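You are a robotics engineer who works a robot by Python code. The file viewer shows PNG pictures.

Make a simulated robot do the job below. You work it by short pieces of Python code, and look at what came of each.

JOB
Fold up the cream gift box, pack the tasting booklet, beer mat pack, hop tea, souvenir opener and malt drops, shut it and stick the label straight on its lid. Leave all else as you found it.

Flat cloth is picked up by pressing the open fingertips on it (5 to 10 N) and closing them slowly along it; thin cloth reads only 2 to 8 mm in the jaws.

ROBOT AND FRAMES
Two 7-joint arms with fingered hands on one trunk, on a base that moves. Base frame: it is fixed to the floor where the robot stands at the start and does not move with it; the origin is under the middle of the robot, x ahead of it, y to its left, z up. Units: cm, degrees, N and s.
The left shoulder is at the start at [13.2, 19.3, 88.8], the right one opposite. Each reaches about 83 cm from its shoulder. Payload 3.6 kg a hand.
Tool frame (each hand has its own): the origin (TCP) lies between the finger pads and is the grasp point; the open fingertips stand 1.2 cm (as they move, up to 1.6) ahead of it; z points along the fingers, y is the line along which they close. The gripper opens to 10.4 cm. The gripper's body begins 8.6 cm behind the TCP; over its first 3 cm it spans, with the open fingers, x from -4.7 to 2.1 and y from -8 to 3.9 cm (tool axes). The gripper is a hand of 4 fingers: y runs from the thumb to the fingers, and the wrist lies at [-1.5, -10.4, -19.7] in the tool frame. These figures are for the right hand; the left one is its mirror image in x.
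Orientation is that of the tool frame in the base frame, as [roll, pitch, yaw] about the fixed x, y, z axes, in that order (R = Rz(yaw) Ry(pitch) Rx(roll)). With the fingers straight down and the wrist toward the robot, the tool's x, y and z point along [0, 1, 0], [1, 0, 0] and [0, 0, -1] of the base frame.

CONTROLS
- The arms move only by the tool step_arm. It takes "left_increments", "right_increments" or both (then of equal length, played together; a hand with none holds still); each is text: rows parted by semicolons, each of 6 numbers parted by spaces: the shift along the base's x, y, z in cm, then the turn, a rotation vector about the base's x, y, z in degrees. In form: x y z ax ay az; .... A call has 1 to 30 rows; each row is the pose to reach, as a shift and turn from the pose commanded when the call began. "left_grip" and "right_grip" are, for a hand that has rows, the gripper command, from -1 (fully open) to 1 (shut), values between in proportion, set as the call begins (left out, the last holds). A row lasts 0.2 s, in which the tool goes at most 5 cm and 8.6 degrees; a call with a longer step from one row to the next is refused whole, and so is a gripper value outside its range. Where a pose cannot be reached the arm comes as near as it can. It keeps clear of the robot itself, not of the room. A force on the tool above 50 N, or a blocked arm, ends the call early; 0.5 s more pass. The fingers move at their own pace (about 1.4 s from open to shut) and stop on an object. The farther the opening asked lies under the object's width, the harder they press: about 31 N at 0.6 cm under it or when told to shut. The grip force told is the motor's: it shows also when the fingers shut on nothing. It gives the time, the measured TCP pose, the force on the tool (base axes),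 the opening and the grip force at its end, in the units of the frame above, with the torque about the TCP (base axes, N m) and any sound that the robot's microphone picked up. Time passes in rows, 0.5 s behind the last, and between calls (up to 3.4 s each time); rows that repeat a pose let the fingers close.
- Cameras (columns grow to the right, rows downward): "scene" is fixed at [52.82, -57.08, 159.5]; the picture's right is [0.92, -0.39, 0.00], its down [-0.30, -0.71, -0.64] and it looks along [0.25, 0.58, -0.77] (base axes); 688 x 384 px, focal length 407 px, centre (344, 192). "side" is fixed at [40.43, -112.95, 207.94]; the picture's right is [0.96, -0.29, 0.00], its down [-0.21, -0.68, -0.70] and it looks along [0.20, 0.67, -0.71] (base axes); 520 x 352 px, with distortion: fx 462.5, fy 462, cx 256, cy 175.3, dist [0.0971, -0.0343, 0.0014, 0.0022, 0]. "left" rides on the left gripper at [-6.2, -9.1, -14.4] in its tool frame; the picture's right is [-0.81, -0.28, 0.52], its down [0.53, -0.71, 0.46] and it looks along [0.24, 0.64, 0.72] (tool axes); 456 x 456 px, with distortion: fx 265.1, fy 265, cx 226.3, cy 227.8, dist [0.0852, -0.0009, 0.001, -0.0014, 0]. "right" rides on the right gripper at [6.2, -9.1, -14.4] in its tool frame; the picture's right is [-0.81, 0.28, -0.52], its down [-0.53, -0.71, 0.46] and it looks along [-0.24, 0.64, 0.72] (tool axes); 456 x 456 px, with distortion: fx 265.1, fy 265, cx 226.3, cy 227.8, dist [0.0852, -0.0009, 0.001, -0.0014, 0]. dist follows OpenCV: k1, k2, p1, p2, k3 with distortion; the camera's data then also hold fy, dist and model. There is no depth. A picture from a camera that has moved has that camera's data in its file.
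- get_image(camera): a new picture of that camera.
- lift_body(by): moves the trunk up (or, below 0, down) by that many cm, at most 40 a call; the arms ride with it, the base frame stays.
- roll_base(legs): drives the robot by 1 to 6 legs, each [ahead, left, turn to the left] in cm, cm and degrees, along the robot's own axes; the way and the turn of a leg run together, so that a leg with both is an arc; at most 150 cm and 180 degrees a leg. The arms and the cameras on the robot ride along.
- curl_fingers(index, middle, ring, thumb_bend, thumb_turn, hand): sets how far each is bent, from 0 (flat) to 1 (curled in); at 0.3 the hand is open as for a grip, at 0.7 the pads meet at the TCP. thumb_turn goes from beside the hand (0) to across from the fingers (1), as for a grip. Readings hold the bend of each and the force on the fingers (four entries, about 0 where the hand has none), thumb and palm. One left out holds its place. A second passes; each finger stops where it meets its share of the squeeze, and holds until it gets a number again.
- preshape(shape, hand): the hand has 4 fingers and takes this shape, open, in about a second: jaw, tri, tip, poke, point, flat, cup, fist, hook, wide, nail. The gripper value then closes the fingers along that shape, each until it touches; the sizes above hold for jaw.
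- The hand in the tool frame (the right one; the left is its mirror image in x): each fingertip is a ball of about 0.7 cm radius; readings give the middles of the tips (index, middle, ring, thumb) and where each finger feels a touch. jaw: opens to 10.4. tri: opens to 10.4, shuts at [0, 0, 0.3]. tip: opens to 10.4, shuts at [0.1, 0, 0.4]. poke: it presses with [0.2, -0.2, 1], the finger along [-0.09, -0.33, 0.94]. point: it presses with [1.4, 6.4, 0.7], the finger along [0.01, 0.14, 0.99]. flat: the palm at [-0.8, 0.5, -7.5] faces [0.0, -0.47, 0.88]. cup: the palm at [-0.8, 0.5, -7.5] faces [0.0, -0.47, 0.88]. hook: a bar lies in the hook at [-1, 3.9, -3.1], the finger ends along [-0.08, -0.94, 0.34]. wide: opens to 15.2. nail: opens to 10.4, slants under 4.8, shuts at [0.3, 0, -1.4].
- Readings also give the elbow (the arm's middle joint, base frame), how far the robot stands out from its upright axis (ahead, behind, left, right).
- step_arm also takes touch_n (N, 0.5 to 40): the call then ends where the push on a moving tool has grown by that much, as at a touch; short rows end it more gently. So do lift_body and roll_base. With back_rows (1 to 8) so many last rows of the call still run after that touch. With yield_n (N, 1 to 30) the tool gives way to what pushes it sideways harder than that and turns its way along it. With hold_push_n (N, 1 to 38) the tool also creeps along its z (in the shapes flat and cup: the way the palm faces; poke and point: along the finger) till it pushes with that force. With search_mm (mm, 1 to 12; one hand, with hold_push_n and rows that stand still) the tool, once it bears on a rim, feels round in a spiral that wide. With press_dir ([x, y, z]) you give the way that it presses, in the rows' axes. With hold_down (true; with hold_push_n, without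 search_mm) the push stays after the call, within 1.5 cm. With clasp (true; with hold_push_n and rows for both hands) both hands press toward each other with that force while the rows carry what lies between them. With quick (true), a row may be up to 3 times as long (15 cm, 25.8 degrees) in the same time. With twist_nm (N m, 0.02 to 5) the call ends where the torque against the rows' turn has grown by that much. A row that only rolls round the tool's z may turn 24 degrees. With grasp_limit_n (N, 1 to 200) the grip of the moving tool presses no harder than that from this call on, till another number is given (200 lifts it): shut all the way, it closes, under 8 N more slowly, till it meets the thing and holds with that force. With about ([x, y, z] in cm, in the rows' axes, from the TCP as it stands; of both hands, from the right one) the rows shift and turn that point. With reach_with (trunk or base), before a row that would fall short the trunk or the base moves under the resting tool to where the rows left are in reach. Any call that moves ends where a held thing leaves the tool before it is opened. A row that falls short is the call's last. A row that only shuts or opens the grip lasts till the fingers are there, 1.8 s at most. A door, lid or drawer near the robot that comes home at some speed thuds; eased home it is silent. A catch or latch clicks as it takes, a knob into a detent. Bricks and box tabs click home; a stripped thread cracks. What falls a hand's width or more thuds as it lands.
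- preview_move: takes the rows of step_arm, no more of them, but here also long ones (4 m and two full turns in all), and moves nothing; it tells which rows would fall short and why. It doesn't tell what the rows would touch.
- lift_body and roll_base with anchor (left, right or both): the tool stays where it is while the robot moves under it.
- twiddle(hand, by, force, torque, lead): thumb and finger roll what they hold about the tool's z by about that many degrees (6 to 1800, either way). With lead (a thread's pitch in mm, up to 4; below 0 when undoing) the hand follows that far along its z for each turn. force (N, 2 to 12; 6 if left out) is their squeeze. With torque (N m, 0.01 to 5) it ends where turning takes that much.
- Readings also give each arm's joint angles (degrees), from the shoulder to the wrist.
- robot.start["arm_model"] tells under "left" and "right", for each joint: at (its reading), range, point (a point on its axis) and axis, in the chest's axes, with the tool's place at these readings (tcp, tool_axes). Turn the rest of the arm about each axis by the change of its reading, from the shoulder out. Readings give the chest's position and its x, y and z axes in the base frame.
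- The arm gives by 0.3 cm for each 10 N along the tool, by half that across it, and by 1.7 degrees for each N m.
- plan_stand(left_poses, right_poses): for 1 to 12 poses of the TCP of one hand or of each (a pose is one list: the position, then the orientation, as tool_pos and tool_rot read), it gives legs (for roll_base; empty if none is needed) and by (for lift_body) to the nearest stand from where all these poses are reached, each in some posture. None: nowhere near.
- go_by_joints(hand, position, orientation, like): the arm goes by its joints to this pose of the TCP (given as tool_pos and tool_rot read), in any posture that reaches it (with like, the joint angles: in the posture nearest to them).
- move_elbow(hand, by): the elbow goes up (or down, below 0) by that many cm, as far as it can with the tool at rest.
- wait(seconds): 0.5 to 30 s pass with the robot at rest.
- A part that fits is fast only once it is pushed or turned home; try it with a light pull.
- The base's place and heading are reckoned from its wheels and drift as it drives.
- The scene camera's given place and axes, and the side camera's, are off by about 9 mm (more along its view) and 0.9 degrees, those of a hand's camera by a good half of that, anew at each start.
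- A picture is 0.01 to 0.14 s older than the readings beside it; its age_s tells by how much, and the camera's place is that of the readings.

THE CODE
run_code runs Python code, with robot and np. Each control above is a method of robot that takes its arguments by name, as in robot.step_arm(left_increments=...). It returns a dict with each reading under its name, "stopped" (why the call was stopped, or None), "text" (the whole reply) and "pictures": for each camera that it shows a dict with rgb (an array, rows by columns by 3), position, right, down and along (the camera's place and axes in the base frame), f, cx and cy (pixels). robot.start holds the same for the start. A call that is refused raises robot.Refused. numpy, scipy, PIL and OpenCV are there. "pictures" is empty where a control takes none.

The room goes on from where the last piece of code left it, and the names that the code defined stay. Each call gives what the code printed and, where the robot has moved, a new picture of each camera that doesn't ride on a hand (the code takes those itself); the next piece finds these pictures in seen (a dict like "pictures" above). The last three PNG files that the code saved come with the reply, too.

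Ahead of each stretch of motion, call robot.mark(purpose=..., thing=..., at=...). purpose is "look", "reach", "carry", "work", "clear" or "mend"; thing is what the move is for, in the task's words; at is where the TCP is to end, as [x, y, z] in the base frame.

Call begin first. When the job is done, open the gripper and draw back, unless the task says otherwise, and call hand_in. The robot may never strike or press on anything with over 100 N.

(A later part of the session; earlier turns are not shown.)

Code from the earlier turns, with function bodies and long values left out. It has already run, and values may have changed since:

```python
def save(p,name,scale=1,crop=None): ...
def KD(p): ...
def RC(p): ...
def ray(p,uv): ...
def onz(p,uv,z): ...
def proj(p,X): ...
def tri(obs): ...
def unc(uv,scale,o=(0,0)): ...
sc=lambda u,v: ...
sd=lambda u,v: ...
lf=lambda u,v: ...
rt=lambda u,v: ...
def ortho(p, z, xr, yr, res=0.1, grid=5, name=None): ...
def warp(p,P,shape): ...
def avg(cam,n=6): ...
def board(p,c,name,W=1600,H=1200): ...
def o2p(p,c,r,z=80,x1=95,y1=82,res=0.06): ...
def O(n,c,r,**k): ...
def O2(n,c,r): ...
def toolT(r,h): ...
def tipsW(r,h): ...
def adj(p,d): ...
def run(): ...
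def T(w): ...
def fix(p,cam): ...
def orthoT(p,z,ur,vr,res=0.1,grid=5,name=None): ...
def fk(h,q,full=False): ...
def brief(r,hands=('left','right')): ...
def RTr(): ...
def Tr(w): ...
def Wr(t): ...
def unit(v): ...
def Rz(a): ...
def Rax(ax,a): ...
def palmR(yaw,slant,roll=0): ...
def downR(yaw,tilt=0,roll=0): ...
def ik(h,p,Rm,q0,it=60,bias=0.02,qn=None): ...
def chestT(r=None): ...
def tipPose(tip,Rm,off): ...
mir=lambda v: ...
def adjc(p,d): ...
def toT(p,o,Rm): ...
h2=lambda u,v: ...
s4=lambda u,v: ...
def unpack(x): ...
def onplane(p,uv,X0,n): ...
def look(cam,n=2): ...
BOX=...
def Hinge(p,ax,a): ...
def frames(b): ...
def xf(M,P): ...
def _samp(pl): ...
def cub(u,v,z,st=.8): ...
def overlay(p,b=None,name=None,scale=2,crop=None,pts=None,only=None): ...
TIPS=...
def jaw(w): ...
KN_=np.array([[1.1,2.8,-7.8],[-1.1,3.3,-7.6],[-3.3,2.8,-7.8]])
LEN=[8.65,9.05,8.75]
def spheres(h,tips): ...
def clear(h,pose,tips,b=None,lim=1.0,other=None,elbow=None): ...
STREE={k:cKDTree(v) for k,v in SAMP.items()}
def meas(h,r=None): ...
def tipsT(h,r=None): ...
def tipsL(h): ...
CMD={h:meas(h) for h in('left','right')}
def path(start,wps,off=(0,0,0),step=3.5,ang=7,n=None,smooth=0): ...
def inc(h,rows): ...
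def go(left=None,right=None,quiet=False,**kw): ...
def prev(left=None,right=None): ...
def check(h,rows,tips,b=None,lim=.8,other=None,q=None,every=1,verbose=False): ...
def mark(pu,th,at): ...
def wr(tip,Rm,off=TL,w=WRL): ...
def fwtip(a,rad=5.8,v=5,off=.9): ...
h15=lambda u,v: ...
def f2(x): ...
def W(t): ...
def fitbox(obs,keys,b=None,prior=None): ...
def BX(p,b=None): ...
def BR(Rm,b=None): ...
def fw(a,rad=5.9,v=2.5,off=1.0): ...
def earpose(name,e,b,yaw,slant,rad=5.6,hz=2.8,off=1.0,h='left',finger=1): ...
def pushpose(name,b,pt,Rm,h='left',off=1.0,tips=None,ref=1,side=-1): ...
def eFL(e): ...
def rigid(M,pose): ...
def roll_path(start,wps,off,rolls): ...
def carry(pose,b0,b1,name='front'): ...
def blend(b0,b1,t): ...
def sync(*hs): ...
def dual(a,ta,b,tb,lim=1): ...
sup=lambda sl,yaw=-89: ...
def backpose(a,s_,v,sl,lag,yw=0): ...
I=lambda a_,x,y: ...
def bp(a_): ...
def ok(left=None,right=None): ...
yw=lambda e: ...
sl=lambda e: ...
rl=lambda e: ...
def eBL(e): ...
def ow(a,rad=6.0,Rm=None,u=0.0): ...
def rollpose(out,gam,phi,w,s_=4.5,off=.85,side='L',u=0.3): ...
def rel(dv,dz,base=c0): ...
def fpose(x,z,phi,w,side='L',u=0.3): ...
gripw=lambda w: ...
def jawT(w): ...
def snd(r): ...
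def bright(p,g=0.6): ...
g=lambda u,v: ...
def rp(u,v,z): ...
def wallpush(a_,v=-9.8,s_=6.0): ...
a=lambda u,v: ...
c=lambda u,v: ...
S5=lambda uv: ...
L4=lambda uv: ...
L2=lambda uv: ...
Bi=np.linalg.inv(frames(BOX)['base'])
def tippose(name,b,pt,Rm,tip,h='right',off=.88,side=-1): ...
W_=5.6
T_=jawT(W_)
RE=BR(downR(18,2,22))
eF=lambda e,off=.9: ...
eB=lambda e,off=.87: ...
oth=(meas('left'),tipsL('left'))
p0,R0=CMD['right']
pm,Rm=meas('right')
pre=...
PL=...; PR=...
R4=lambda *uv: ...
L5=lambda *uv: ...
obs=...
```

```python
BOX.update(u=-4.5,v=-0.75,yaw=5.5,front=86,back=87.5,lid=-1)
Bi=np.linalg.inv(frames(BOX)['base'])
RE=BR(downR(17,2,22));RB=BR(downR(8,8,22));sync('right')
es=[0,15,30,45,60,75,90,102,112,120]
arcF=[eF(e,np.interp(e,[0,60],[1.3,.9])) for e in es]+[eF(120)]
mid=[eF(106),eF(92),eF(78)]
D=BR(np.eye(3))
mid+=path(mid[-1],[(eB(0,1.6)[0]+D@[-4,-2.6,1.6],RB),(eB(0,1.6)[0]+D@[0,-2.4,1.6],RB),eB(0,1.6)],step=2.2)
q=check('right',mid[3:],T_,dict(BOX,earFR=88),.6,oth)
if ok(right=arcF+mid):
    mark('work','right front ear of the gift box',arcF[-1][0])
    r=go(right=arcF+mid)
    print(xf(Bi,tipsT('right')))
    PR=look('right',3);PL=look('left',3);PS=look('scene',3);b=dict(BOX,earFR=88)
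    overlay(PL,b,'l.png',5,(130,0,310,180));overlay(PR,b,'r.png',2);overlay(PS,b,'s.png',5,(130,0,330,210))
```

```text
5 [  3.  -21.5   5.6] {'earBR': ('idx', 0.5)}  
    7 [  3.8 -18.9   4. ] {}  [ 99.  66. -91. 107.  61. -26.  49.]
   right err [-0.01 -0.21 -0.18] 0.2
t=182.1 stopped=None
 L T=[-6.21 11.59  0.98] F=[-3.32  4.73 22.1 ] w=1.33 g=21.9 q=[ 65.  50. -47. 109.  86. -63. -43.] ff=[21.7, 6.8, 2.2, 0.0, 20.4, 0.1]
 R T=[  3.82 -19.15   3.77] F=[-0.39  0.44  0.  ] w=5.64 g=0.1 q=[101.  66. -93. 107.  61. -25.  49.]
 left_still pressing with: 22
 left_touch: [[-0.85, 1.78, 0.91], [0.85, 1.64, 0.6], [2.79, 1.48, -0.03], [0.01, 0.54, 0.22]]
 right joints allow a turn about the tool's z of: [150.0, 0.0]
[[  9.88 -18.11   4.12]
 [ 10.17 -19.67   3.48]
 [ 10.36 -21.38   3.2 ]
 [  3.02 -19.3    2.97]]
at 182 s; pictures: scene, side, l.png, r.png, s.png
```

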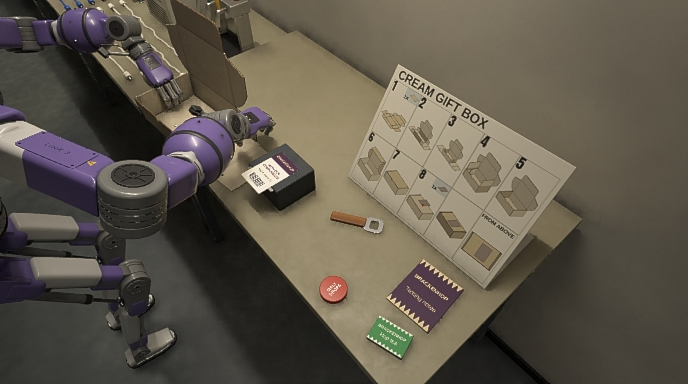

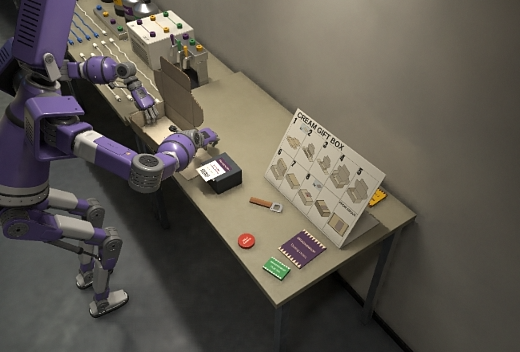

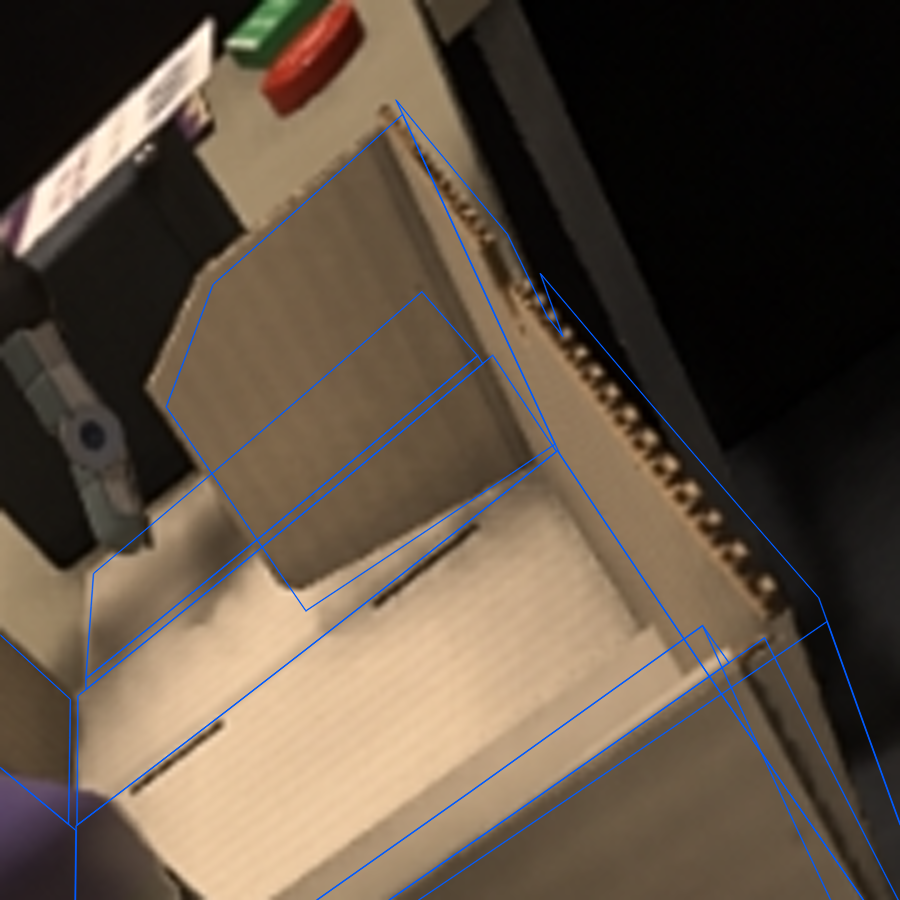

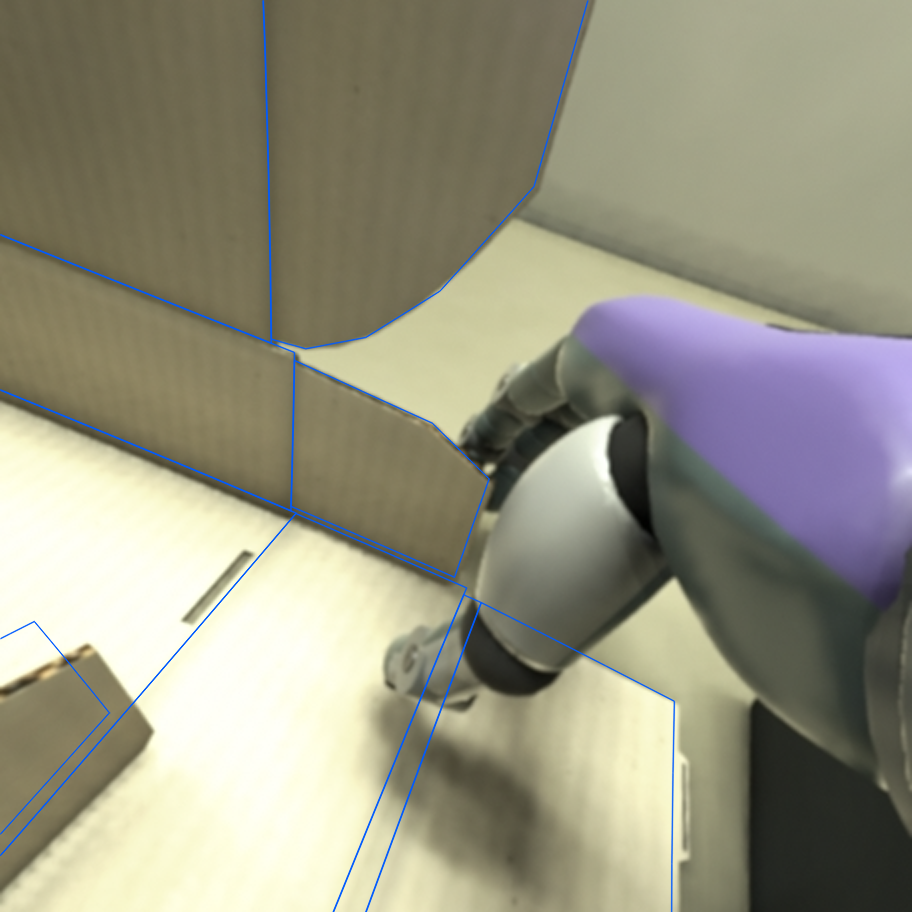

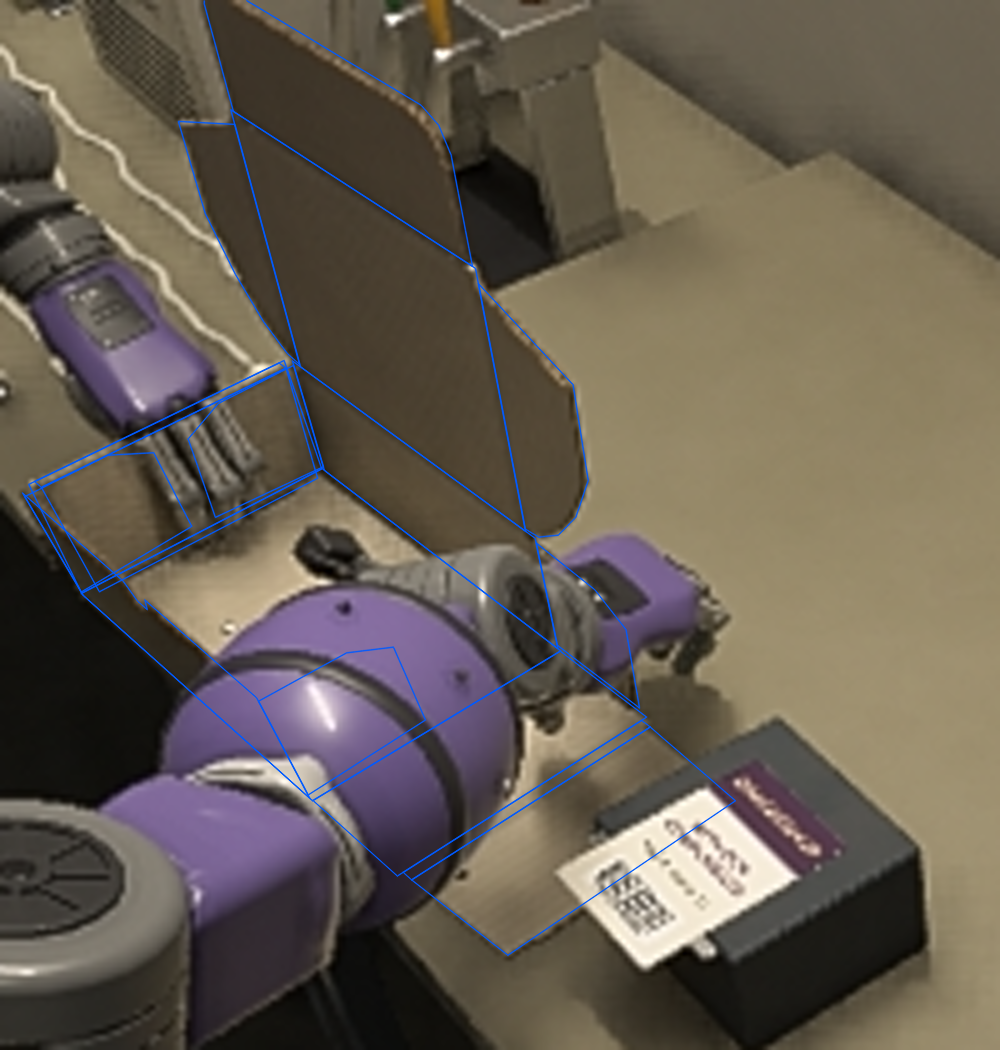

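```python
R2=lambda *uv:np.array(unc(uv,2))
obs=[(PR,'base',(4.2,-11.42),R2(217,587)),(PR,'back',(15.75,-11.8),R2(297,354)),(PR,'earBR',(13.9,-19.2),R2(490,480)),(PR,'earBR',(8.4,-19.2),R2(456,580)),(PR,'earFR',(-13.9,-19.2),R2(89,648)),(PR,'earFR',(-8.4,-19.2),R2(148,728)),
(PR,'base',((8.0,-11),(8.0,11)),R2(2,402)),(PR,'s2R',((-7.35,-28.2),(7.35,-28.2)),R2(678,900))]
b=fitbox(obs,['u','v','yaw','back','earFR'],dict(BOX,earFR=82),prior={'yaw':(5.2,.3)})
obs=[(PL,'base',(-4.2,-11.42),L5(426,566)),(PL,'base',(4.2,-11.42),L5(177,757)),(PL,'front',(-15.7,11.8),L5(776,598)),(PL,'outL',(-8.1,19.8),L5(725,655)),(PL,'earFR',(-13.9,-19.2),L5(150,385)),(PL,'earFR',(-8.4,-19.2),L5(290,592)),(PL,'earFR',(-15.2,-16.85),L5(205,270)),(PL,'front',(-15.7,-11.8),L5(386,108))]
b3=fitbox(obs,['u','v','yaw','front','outL','earFR'],dict(BOX,earFR=82))
```

```text
{'u': -4.5, 'v': -0.9, 'yaw': 5.8, 'back': 88.2, 'earFR': 79.3} res [ 2.7 -3.8 -0.2  0.5  1.1 -0.4  0.8 -1.9 -1.   0.2 -0.1  3.   3.9 -0.5  2.1]
{'u': -4.1, 'v': -1.2, 'yaw': 5.4, 'front': 85.2, 'outL': 87.7, 'earFR': 80.7} res [-1.2 -0.6 -0.7 -0.5  0.5  0.1 -0.2  0.1  1.2  0.3  0.2 -0.4 -0.5  0.4 -0.1 -0.3]
at 182 s; pictures: none, as the robot has not moved
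```

```python
BOX.update(earFR=80,back=88,front=85.6);sync('right')
def eB(e,off=.87):
    Rm=BR(downR(np.interp(e,[60,120],[8,-1.0]),np.interp(e,[30,110],[8,-2]),22))
    return tippose('earBR',dict(BOX,earBR=e),(8.13+4.4,-11.8-np.interp(e,[0,50],[6.1,5.4])),Rm,T_[0],off=off)
def earang(name,X,r=.88):
    F=np.linalg.inv(frames(BOX)['front' if 'F' in name else 'back']);x=xf(F,X)[0];dy=-(x[1]+11.8);a_=np.degrees(np.arctan2(x[2],dy));rad=np.hypot(dy,x[2]);return a_+np.degrees(np.arcsin(r/rad)),rad
es=[0,15,30,45,60,75,90,102,112,121,127,127]
arcB=[eB(e) for e in es]
for p in arcB[5:]:
    X=p[0]+T_@p[1].T;print(xf(Bi,X[[0,3]]).ravel(),np.round(earang('earFR',X[3],.9),1),np.round(earang('earBR',X[0]),1))
q=check('right',arcB,T_,[dict(BOX,earBR=e,earFR=max(80,e)) for e in es],.15,oth)
```

```text
[  3.3  -14.04   4.57  -3.64 -15.24   4.13] [63.2  5.9] [75.1  5.5]
[  2.89 -12.67   4.59  -4.08 -13.68   4.36] [77.6  4.8] [90.1  5.5]
[  2.82 -11.53   4.59  -4.17 -12.39   4.53] [94.1  4.3] [102.1   5.5]
[  2.95 -10.58   4.58  -4.06 -11.31   4.64] [108.    4.4] [112.1   5.5]
[  3.21  -9.76   4.57  -3.81 -10.34   4.63] [118.    4.9] [121.1   5.5]
[ 3.45 -9.25  4.57 -3.57 -9.82  4.63] [121.8   5.3] [127.1   5.5]
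[ 3.45 -9.25  4.57 -3.57 -9.82  4.63] [121.8   5.3] [127.1   5.5]
    11 [ -3.6 -10.6   4.8] {}  [ 98.  61. -88. 126.  43. -50.  80.]
at 182 s; pictures: none, as the robot has not moved
```

```python
def eB(e,off=.87):
    Rm=BR(downR(np.interp(e,[50,122],[8,-5.5]),np.interp(e,[30,110],[8,-2]),22))
    return tippose('earBR',dict(BOX,earBR=e),(8.13+4.4,-11.8-np.interp(e,[0,50],[6.1,5.4])),Rm,T_[0],off=off)
arcB=[eB(e) for e in es]
X=arcB[-1][0]+T_@arcB[-1][1].T;print(np.round(earang('earFR',X[3],.9),1),np.round(earang('earBR',X[0]),1))
D=BR(np.eye(3));pe,Re=arcB[-1]
back=path(arcB[-1],[(pe+D@[-.3,-3,0],Re),(pe+D@[-.8,-6.5,.8],BR(downR(0,0,20))),(pe+D@[-3,-10,2],BR(downR(10,8,16)))],step=2,smooth=1)
check('right',back[2:],T_,dict(BOX,earBR=85,earFR=85),.5,oth)
if ok(right=arcB+back):
    mark('work','right back ear of the gift box',arcB[-1][0])
    r=go(right=arcB+back)
    PR=look('right',3);PL=look('left',3);PS=look('scene',3);b=dict(BOX,earFR=88,earBR=88)
    overlay(PL,b,'l.png',5,(130,0,310,180));overlay(PR,b,'r.png',2);overlay(PS,b,'s.png',5,(130,0,330,210))
```

```text
[126.9   5.5] [127.1   5.5]
    3 [ -5.7 -20.6   6.8] {}  [ 99.  82. -91. 130.  48. -32.  57.]
   right err [-0.1   0.11  0.02] 0.3
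t=186.5 stopped=None
 L T=[-6.22 11.58  0.98] F=[-2.59  4.08 22.  ] w=1.33 g=22.0 q=[ 65.  50. -47. 109.  86. -63. -43.] ff=[22.1, 6.9, 2.2, 0.1, 20.1, 0.0]
 R T=[ -5.76 -20.5    6.78] F=[-0.91 -0.23  0.3 ] w=5.61 g=0.1 q=[ 98.  82. -90. 130.  47. -33.  58.] ff=[0.0, 0.0, 0.0, 0.0, 0.0, 0.1]
 left_still pressing with: 22
 left_touch: [[-0.83, 1.75, 0.84], [0.84, 1.55, 0.54], [2.81, 1.53, -0.02], [0.09, 0.51, 0.13]]
 right joints allow a turn about the tool's z of: [120.0, -10.0]
at 187 s; pictures: scene, side, l.png, r.png, s.png
```

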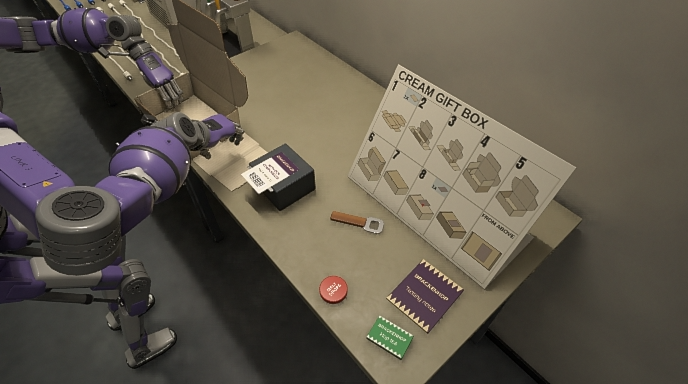

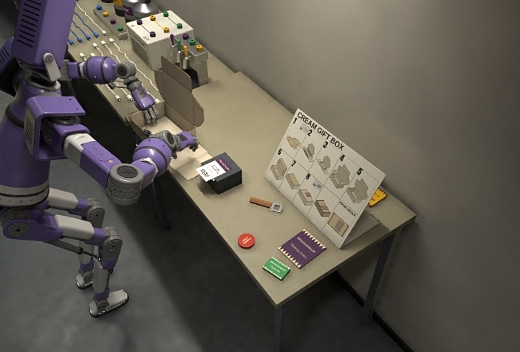

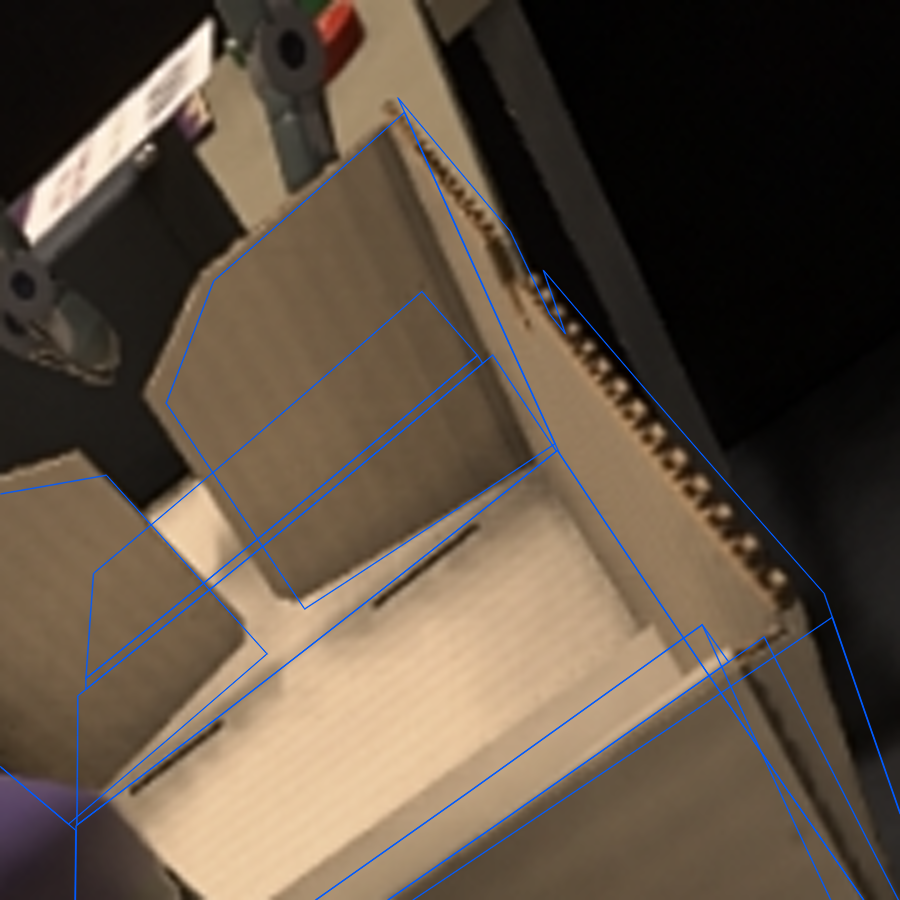

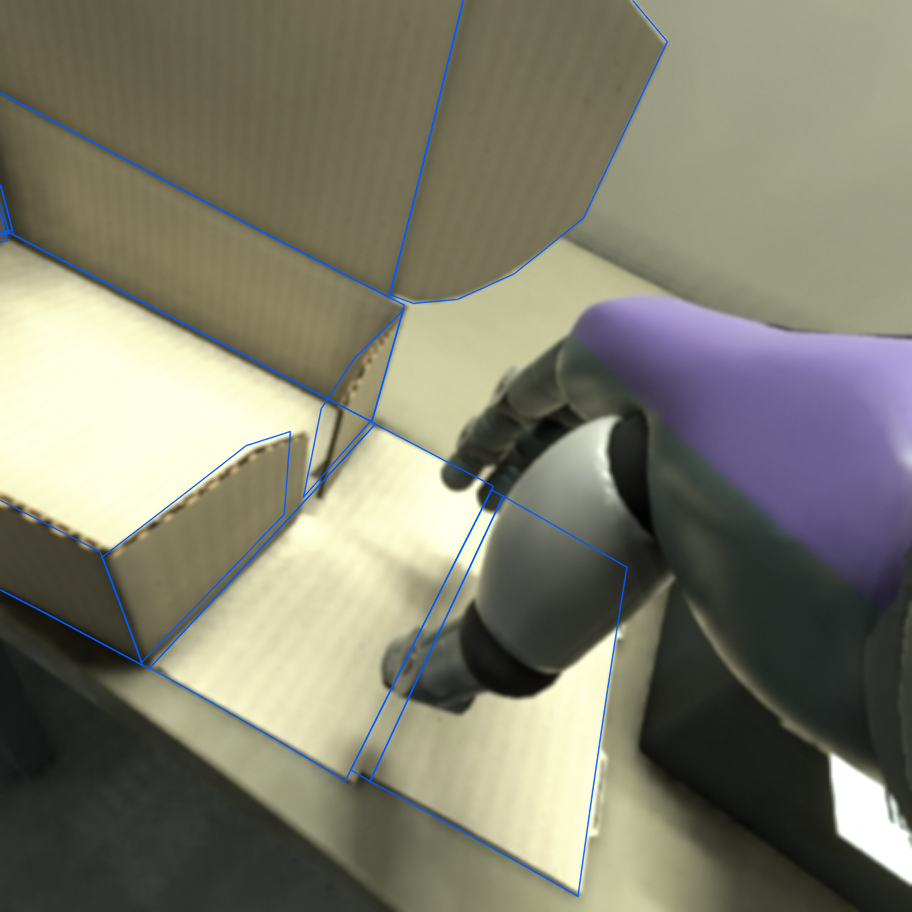

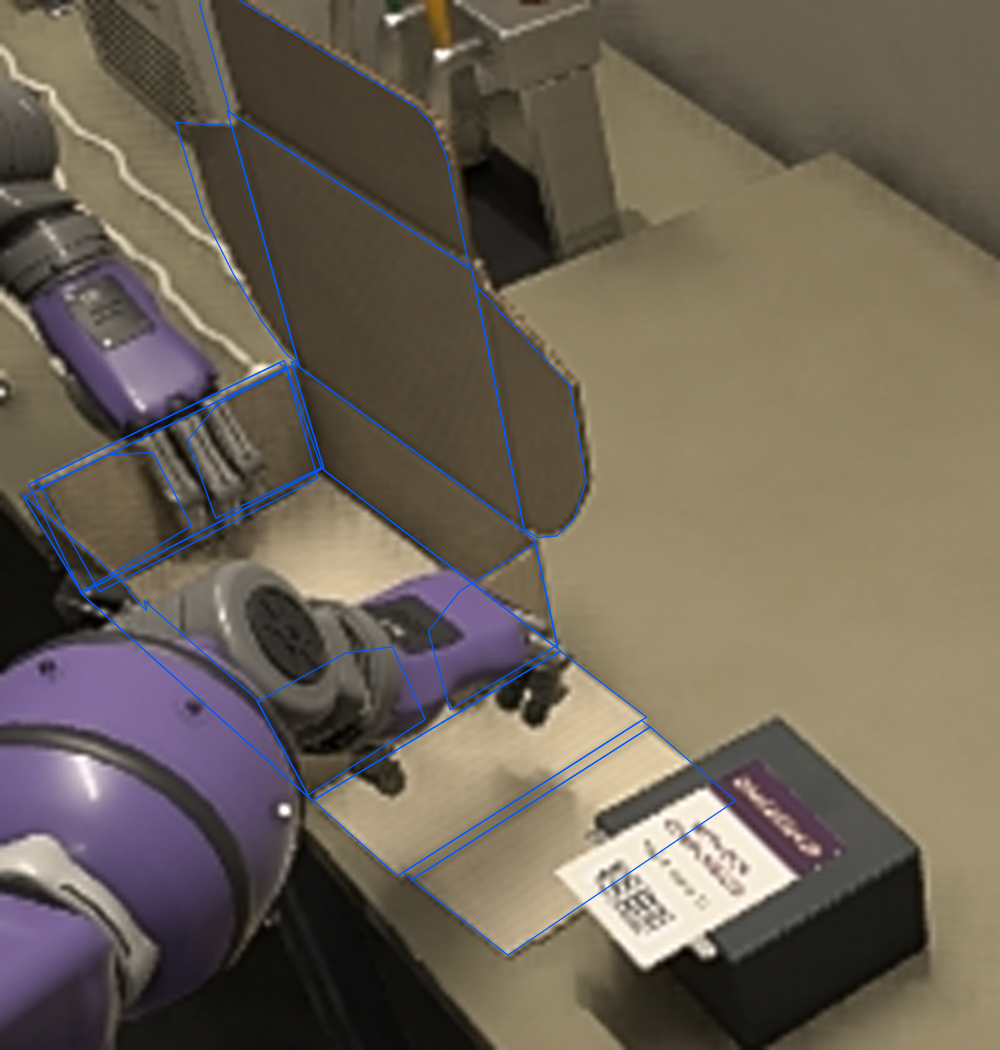

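```python
PR=look('right',6)
save(PR,'r.png',6,(30,130,230,350))
obs=[(PL,'base',(-4.2,-11.42),L5(426,566)),(PL,'base',(4.2,-11.42),L5(177,757)),(PL,'front',(-15.7,11.8),L5(783,598)),(PL,'outL',(-8.1,19.8),L5(725,655)),(PL,'earFR',(-13.9,-19.2),L5(147,392)),(PL,'earFR',(-8.4,-19.2),L5(290,602)),(PL,'earFR',(-15.2,-16.85),L5(205,272)),(PL,'front',(-15.7,-11.8),L5(391,106)),(PL,'earBR',(13.9,-19.2),L5(79,454)),(PL,'earBR',(8.4,-19.2),L5(245,637))]
b3=fitbox(obs,['u','v','yaw','front','outL','earFR','earBR','back'],dict(BOX,earFR=82,earBR=82))
```

```text
{'u': -4.1, 'v': -1.1, 'yaw': 5.4, 'front': 84.8, 'outL': 88.1, 'earFR': 85.3, 'earBR': 80.2, 'back': 86.1} res [-0.9 -0.6 -0.6 -0.5  0.5  0.1 -0.2  0.2  1.7  0.3  0.2 -0.6 -0.3  0.6 -0.4 -0.4  0.2  1.4 -0.1 -0.9]
at 187 s; pictures: r.png
```

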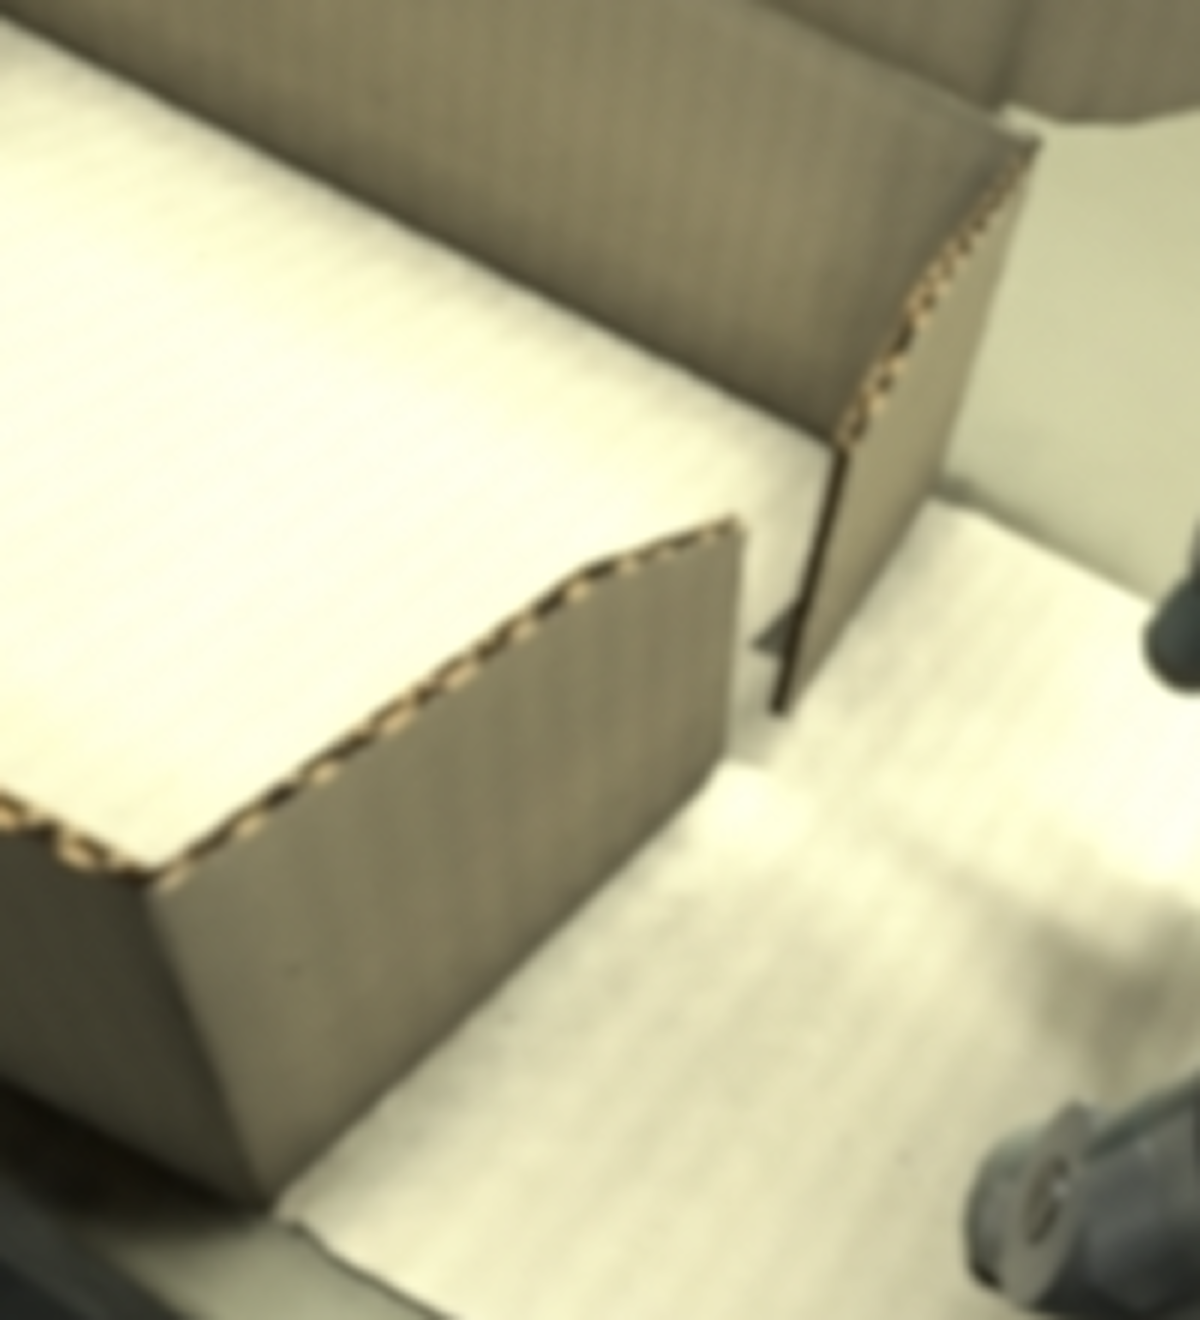

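```python
BOX.update(earFR=85,earBR=80,back=87,front=85.3);sync('right')
def eB(e,off=.87):
    Rm=BR(downR(np.interp(e,[80,135],[4,-.5]),np.interp(e,[80,120],[3,-2]),21))
    return tippose('earBR',dict(BOX,earBR=e),(8.13+4.4,-11.8-5.4),Rm,T_[0],off=off)
arcB=[eB(e) for e in (80,95,110,121,130,135.5,135.5)]
for p in arcB:
    X=p[0]+T_@p[1].T;print(np.round(earang('earFR',X[3],.9),1),np.round(earang('earBR',X[0]),1))
# way under the panel
def distal(w):
    t=jawT(w);K=KN_[1];v=t[1]-K;D_=np.linalg.norm(v);l2=LEN[1]-4.5;x=(D_*D_+4.5**2-l2*l2)/(2*D_);y=np.sqrt(max(0,4.5**2-x*x));e=v/D_
    pip=K+e*min(x,4.5)+unit(np.cross(e,[1,0,0]))*y;d=unit(t[1]-pip);return pip,np.degrees(np.arctan2(-d[1],d[2]))
for w_ in(3,5.6,8,10.4):print(w_,distal(w_))
print(chestT())
```

```text
[69.   5.4] [80.1  5.5]
[84.9  4.6] [95.1  5.5]
[104.    4.5] [110.1   5.5]
[115.2   5. ] [121.1   5.5]
[121.6   5.6] [130.1   5.5]
[124.2   6. ] [135.6   5.5]
[124.2   6. ] [135.6   5.5]
3 (array([-1.1 ,  4.76, -3.34]), np.float64(34.20970851360419))
5.6 (array([-1.1 ,  5.49, -3.67]), np.float64(25.974520587557905))
8 (array([-1.1 ,  5.94, -3.96]), np.float64(15.840704897248509))
10.4 (array([-1.1 ,  6.16, -4.12]), np.float64(3.2301137930493002))
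(array([-44.81,   0.33,  35.37]), array([[ 0.87,  0.01,  0.5 ],
       [-0.01,  1.  , -0.  ],
       [-0.5 , -0.  ,  0.87]]))
at 187 s; pictures: none, as the robot has not moved
```

```python
pL=meas('left')[0];pin=np.array([pL[0],pL[1]-.8,0])
def turned(b,dy,c):
    o_=np.array([b['u'],b['v'],0]);o2=c+Rz(dy)@(o_-c);return dict(b,u=float(o2[0]),v=float(o2[1]),yaw=b['yaw']+dy)
B2=turned(dict(BOX,earFR=87,earBR=87),-11.5,pin);print(B2['u'],B2['v'],B2['yaw'])
def pdist(name,b,X):
    return STREE[name].query(xf(np.linalg.inv(frames(b)[name]),X))[0]
def contact(name,b,pt,Rm,tips,ref=0,h='right',gap=.15,side=-1,sel=('idx','mid','ring','idxP','midP','ringP')):
    N,Q=spheres(h,tips);m=np.isin(N,sel);F=frames(b)[name];n=F[:3,2]*side
    t=mir(tips[ref]) if h=='left' else tips[ref];p=xf(F,[*pt,0])[0]-Rm@t
    for d in np.arange(6,0,-.03):
        X=p+n*d+Q[m,:3]@Rm.T
        if (pdist(name,b,X)-Q[m,3]).min()<gap:break
    return (p+n*d,Rm)
def rb(out,gam,b=None):
    s1=min(gam*.52,90);return dict(b or B2,outR=out,s1R=s1,s2R=gam-s1)
#      out gam  u    s   yaw tilt gap
seq1=[(0,0,-5.7,5.0,15,62,.9),(3,2,-5.7,5.0,15,62,.15),(8,6,-5.6,5.0,16,62,.15),(14,11,-5.5,5,19,62,.15),(20,16,-5.4,5,23,61,.15),(27,21,-5.3,5,28,60,.15),(34,27,-5.2,5,34,58,.15),(41,33,-5.1,5,41,55,.15),(48,37,-5,5,48,52,.15),(55,40,-5,5,55,49,.15),(62,42,-5,5,62,45,.15)]
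P1=[];Bs=[]
for o_,g_,u_,s_,yw_,tl,gp in seq1:
    b=rb(o_,g_);Bs.append(b);P1.append(contact('s2R',b,(u_,-20.55-s_),BR(downR(yw_,tl),B2),TIPS['open'],gap=gp))
    X=P1[-1][0]+TIPS['open']@P1[-1][1].T;print(o_,g_,X[0],X[2],X[3])
wp=[(P1[0][0]+[-4.5,-1,6],BR(downR(15,45,4),B2)),(P1[0][0]+[-4,-1,0],P1[0][1]),P1[0]]
p0,R0=CMD['right']
pre=path(arcB[-1],[(arcB[-1][0]+[0,-6,.5],arcB[-1][1]),(np.array([-12,-24,8]),BR(downR(12,15,14),B2))]+wp,smooth=1,ang=8)
q=check('right',pre[2:],TIPS['open'],B2,.7,verbose=True)
q=check('right',P1,TIPS['open'],Bs,.8,q=q,verbose=True)
```

```text
-6.833456770015754 -0.8604868623817126 -6.0
0 0 [-15.17 -25.67  -3.48] [-14.8  -29.11  -3.27] [-20.56 -27.19 -13.83]
3 2 [-15.19 -25.84  -1.41] [-14.82 -29.28  -1.2 ] [-20.58 -27.36 -11.76]
8 6 [-15.1  -25.92   0.51] [-14.67 -29.35   0.72] [-20.46 -27.53  -9.84]
14 11 [-14.96 -25.54   2.99] [-14.35 -28.94   3.2 ] [-20.23 -27.42  -7.36]
20 16 [-14.77 -24.73   5.22] [-13.93 -28.08   5.43] [-20.07 -27.03  -5.04]
27 21 [-14.56 -23.67   7.15] [-13.42 -26.93   7.36] [-19.8  -26.49  -3.  ]
34 27 [-14.32 -22.3    8.87] [-12.84 -25.43   9.09] [-19.55 -25.82  -1.07]
41 33 [-14.04 -20.67  10.3 ] [-12.19 -23.58  10.53] [-19.22 -25.09   0.71]
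48 37 [-13.77 -19.    11.36] [-11.56 -21.66  11.59] [-18.74 -24.35   2.13]
55 40 [-13.59 -17.29  12.13] [-11.07 -19.65  12.37] [-18.18 -23.57   3.29]
62 42 [-13.41 -15.6   12.64] [-10.61 -17.62  12.88] [-17.54 -22.88   4.36]
    0 [ -6.3 -18.9   6.3] {}  [ 96.  79. -89. 134.  39. -42.  75.]
    1 [ -8.9 -21.2   7.1] {}  [ 93.  87. -89. 140.  27. -39.  81.]
    2 [-11.4 -23.2   7.2] {}  [ 91.  95. -93. 144.  11. -35.  89.]
    3 [-13.8 -24.6   6. ] {} IK 0.9 [  93.  100. -108.  144.  -22.  -31.  110.]
    4 [-16.2 -25.5   3.8] {}  [  93.  100. -123.  144.  -52.  -41.  126.]
    5 [-18.6 -26.4   1.4] {}  [  90.   95. -134.  138.  -74.  -55.  137.]
    6 [-20.7 -27.2  -1. ] {}  [  85.   86. -142.  130.  -85.  -74.  142.]
    7 [-22.  -27.6  -3.6] {'s2R': ('mid', -0.0)}  [  77.   73. -144.  119.  -87.  -93.  143.]
    8 [-22.  -27.7  -6.2] {}  [  69.   63. -142.  107.  -87. -106.  145.]
    9 [-20.7 -27.5  -8. ] {}  [  65.   55. -138.   96.  -85. -112.  146.]
    10 [-18.  -26.8  -8.5] {}  [  67.   54. -137.   95.  -83. -109.  147.]
    0 [-18.  -26.8  -8.5] {}  [  67.   54. -137.   95.  -83. -109.  147.]
    1 [-18.  -26.9  -6.5] {'s2R': ('mid', 0.1)}  [  70.   57. -138.  100.  -85. -108.  145.]
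    2 [-17.9 -27.1  -4.5] {'s2R': ('mid', 0.1)}  [  73.   61. -140.  105.  -87. -106.  144.]
    3 [-17.7 -26.8  -2.1] {'s2R': ('mid', 0.1)}  [  78.   66. -142.  110.  -91. -101.  144.]
    4 [-17.5 -26.2   0.2] {'s2R': ('idx', 0.1)}  [  85.   72. -145.  115.  -96.  -94.  145.]
    5 [-17.2 -25.5   2.2] {'s2R': ('idx', 0.1)}  [  92.   78. -147.  118. -101.  -85.  148.]
    6 [-16.9 -24.4   4. ] {'s2R': ('idx', 0.1)}  [  99.   86. -147.  122. -108.  -71.  153.]
    7 [-16.6 -23.2   5.7] {'s2R': ('idx', 0.1)}  [ 106.   94. -144.  125. -117.  -56.  163.]
    8 [-16.2 -22.    6.9] {'s2R': ('idx', 0.1)}  [  81.   95. -113.  126. -123.  -48.  172.]
    9 [-15.7 -20.8   7.9] {'s2R': ('idx', 0.1)}  [  -5.  104.  -30.  127. -118.  -53.  172.]
    10 [-15.3 -19.5   8.7] {'s2R': ('idx', 0.1)}  [ -17.  121.  -21.  127. -112.  -61.  172.]
at 187 s; pictures: none, as the robot has not moved
```

```python
RNG=np.array(robot.start['arm_model']['right']['range'])
def sols(h,pose,n=40,seed=0):
    Cp,Ca=chestT();rg=np.array(robot.start['arm_model'][h]['range']);rs=np.random.RandomState(seed);out=[]
    for i in range(n):
        q0=rg[:,0]+rs.rand(7)*(rg[:,1]-rg[:,0]);q,e=ik(h,Ca.T@(pose[0]-Cp),Ca.T@pose[1],q0,it=80,bias=0)
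        if e<.1 and all(np.abs(q-o[0]).max()>25 for o in out):out.append((q,Ca@fk(h,q,True)[2][3]+Cp,np.min(np.minimum(q-rg[:,0],rg[:,1]-q))))
    for q,el,m in sorted(out,key=lambda o:o[0][0]):print('   ',q.round(0),'elbow',el.round(0),'margin',round(m))
for yw_,tl in((15,62),(45,62),(45,50)):
    print(yw_,tl);sols('right',contact('s2R',rb(0,0),(-5.7,-25.5),BR(downR(yw_,tl),B2),TIPS['open']))
print('mid');sols('right',P1[-1])
print('end');sols('right',(BX([-3,-12,4],B2),BR(downR(90,15),B2)))
```

```text
15 62
    [-13.  39. -15.  98.  39.  54. -12.] elbow [-58. -38.  14.] margin 46
    [  -9.   47.  -25.   98. -130.  -60.  161.] elbow [-55. -41.  15.] margin 11
    [   5.  -19.   49.   98.  117.  -70. -118.] elbow [-54. -11.   6.] margin 4
    [ 10. -23.  56.  98. -69.  76.  64.] elbow [-52.  -9.   6.] margin 0
    [ 21.  62. -72.  98.  74.  82. -32.] elbow [-45. -45.  17.] margin 33
    [  34.   63.  -90.   98. -100.  -88.  147.] elbow [-42. -46.  18.] margin 25
45 62
    [  -2.   30.   10.   81.  156.  -68. -132.] elbow [-55. -35.  10.] margin 8
    [  4.  57. -29.  81.  22.  67.  17.] elbow [-49. -44.  17.] margin 48
    [  5.  13.  31.  81. -50.  79.  64.] elbow [-54. -28.   6.] margin 36
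    [   5.   58.  -31.   81. -157.  -68. -164.] elbow [-49. -44.  17.] margin 7
    [   6.   11.   33.   81.  127.  -81. -114.] elbow [-53. -27.   6.] margin 34
    [ 20.  65. -56.  81.  39.  73.   6.] elbow [-44. -46.  19.] margin 42
    [  30.   -7.   72.   81.   90. -112. -104.] elbow [-42. -18.   3.] margin 3
    [ 32.  -8.  75.  81. -92. 115.  76.] elbow [-41. -17.   3.] margin 0
    [ 43.  68. -90.  81.  52.  81.  -2.] elbow [-40. -47.  20.] margin 34
    [  69.   64. -128.   81. -114.  -91.  172.] elbow [-35. -46.  21.] margin 0
    [  79.   59. -146.   81.   74.   98.  -11.] elbow [-32. -45.  21.] margin 1
45 50
    [ -10.   37.   10.   91.  155.  -53. -129.] elbow [-57. -38.  14.] margin 9
    [ -6.  25.  21.  92. -45.  61.  65.] elbow [-57. -33.  10.] margin 48
    [ -3.  65. -26.  91.  27.  54.  13.] elbow [-49. -47.  21.] margin 53
    [  -2.   66.  -27.   91. -152.  -54. -168.] elbow [-49. -47.  21.] margin 4
    [  -1.   16.   30.   91.  122.  -69. -108.] elbow [-56. -29.   8.] margin 39
    [ 23.  74. -64.  91.  46.  62.   0.] elbow [-43. -48.  23.] margin 53
    [  28.   -9.   71.   91.   83. -109.  -99.] elbow [-43. -17.   3.] margin 6
    [  33.  -10.   76.   91. -102.  114.   80.] elbow [-41. -16.   3.] margin 1
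    [ 44.  76. -90.  91.  54.  66.  -4.] elbow [-41. -48.  24.] margin 49
    [  68.   74. -121.   91. -119.  -72.  172.] elbow [-38. -48.  25.] margin 0
    [  87.   68. -147.   91.   70.   81.  -12.] elbow [-34. -47.  25.] margin 0
mid
    [-66.  82.  51. 127.  24.  31.  30.] elbow [-46. -50.  33.] margin 0
    [ -50.   79.   38.  127. -164.  -30. -143.] elbow [-47. -50.  31.] margin 0
    [-41.  77.  31. 127.   8.  29.  44.] elbow [-48. -50.  30.] margin 17
    [ -26.   67.   22.  127.  164.  -30. -113.] elbow [-51. -48.  26.] margin 0
    [ -20.  125.  -21.  127. -109.  -65.  170.] elbow [-29. -45.  43.] margin 2
    [-20. 124. -21. 127.  71.  64. -10.] elbow [-29. -45.  43.] margin 17
    [-17.  57.  21. 127. -38.  36.  87.] elbow [-53. -46.  21.] margin 17
    [-14.  53.  21. 127. 136. -39. -88.] elbow [-54. -44.  20.] margin 17
    [ 11.  12.  35. 127. 100. -83. -62.] elbow [-51. -27.   5.] margin 17
    [  13.  101.  -37.  127. -132.  -41. -172.] elbow [-40. -50.  38.] margin 0
    [ 20.  99. -43. 127.  45.  39.  10.] elbow [-41. -50.  37.] margin 17
    [  31.   -9.   52.  127.   87. -113.  -60.] elbow [-41. -16.   3.] margin 2
    [ 32. -10.  53. 127. -94. 115. 119.] elbow [-40. -16.   3.] margin 0
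    [ 49.  97. -68. 127.  38.  36.  16.] elbow [-43. -50.  36.] margin 17
    [  92.   96. -109.  127.   30.   33.   24.] elbow [-44. -50.  34.] margin 17
    [135.  15. 146. 127.  93. 112. -16.] elbow [-14. -29.  40.] margin 1
    [ 136.   16.  147.  127.  -88. -111.  163.] elbow [-14. -29.  40.] margin 0
end
    [-66. 112.  69. 118. -53.  31. 111.] elbow [-29. -47.  32.] margin 0
    [-55. 114.  55. 118. 136. -27. -76.] elbow [-28. -47.  34.] margin 11
    [-32. 129.  23. 118.  11.  21.  57.] elbow [-24. -43.  42.] margin 18
    [ -31.  131.   20.  118. -162.  -22. -129.] elbow [-24. -42.  42.] margin 2
    [-27. 143.   9. 118.  49.  30.  24.] elbow [-21. -37.  46.] margin 4
    [ 38.  25.  -0. 118.  79. -97. -53.] elbow [-36. -32.   7.] margin 18
    [ 38.  30.  -3. 118. -99.  91. 128.] elbow [-36. -34.   8.] margin 24
    [ 47.  54. -27. 118.  95. -65. -51.] elbow [-35. -43.  17.] margin 26
    [ 75.  68. -65. 118. -70.  45. 123.] elbow [-32. -47.  25.] margin 26
    [ 116.   68. -114.  118.  -51.   30.  110.] elbow [-29. -47.  32.] margin 26
    [ 137.   61. -140.  118.  -27.   23.   90.] elbow [-27. -45.  37.] margin 7
    [142. -19. 147. 118.  97.  89.   4.] elbow [-14. -10.  43.] margin 0
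at 187 s; pictures: none, as the robot has not moved
```

```python
pe,Re=arcB[-1]
rows=path(CMD['right'],[arcB[0]],step=2.2)+arcB[1:]
back=path(arcB[-1],[(pe+D@[-.4,-3.5,0],Re),(pe+D@[-1.2,-7.5,1],BR(downR(4,2,18))),(np.array([-8.5,-22.5,8]),BR(downR(16,12,14)))],step=2.2,smooth=1)
check('right',rows[:3],T_,BOX,.3);check('right',back[3:],T_,dict(BOX,earBR=85,earFR=85),.5,oth)
if ok(right=rows+back):
    mark('work','right back ear of the gift box',arcB[-1][0])
    r=go(right=rows+back)
    PR=look('right',3);PL=look('left',3);b=dict(BOX,earFR=87,earBR=87)
    overlay(PL,b,'l.png',5,(130,0,310,180));overlay(PR,b,'r.png',2)
```

```text
2 [ -3.3 -15.2   4.6] {'earBR': ('idx', 0.2)}  [ 96.  69. -89. 125.  44. -39.  71.]
    3 [ -8.5 -22.5   8. ] {}  [ 98.  91. -91. 134.  52. -25.  45.]
   right err [ 0.12 -0.01  0.21] 0.3
t=190.4 stopped=None
 L T=[-6.21 11.57  0.98] F=[-3.01  5.05 21.2 ] w=1.33 g=21.9 q=[ 66.  51. -47. 109.  86. -64. -43.] ff=[21.6, 6.8, 2.3, 0.0, 19.9, 0.0]
 R T=[ -8.38 -22.51   8.21] F=[0.57 0.13 0.1 ] w=5.61 g=0.1 q=[ 98.  91. -90. 134.  54. -25.  44.] ff=[0.0, 0.1, 0.0, 0.0, 0.1, 0.0]
 left_still pressing with: 22
 left_touch: [[-0.82, 1.7, 0.77], [1.03, 1.62, 0.55], [2.82, 1.5, -0.1], [-0.03, 0.5, 0.15]]
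 right joints allow a turn about the tool's z of: [130.0, 0.0]
at 190 s; pictures: scene, side, l.png, r.png
```

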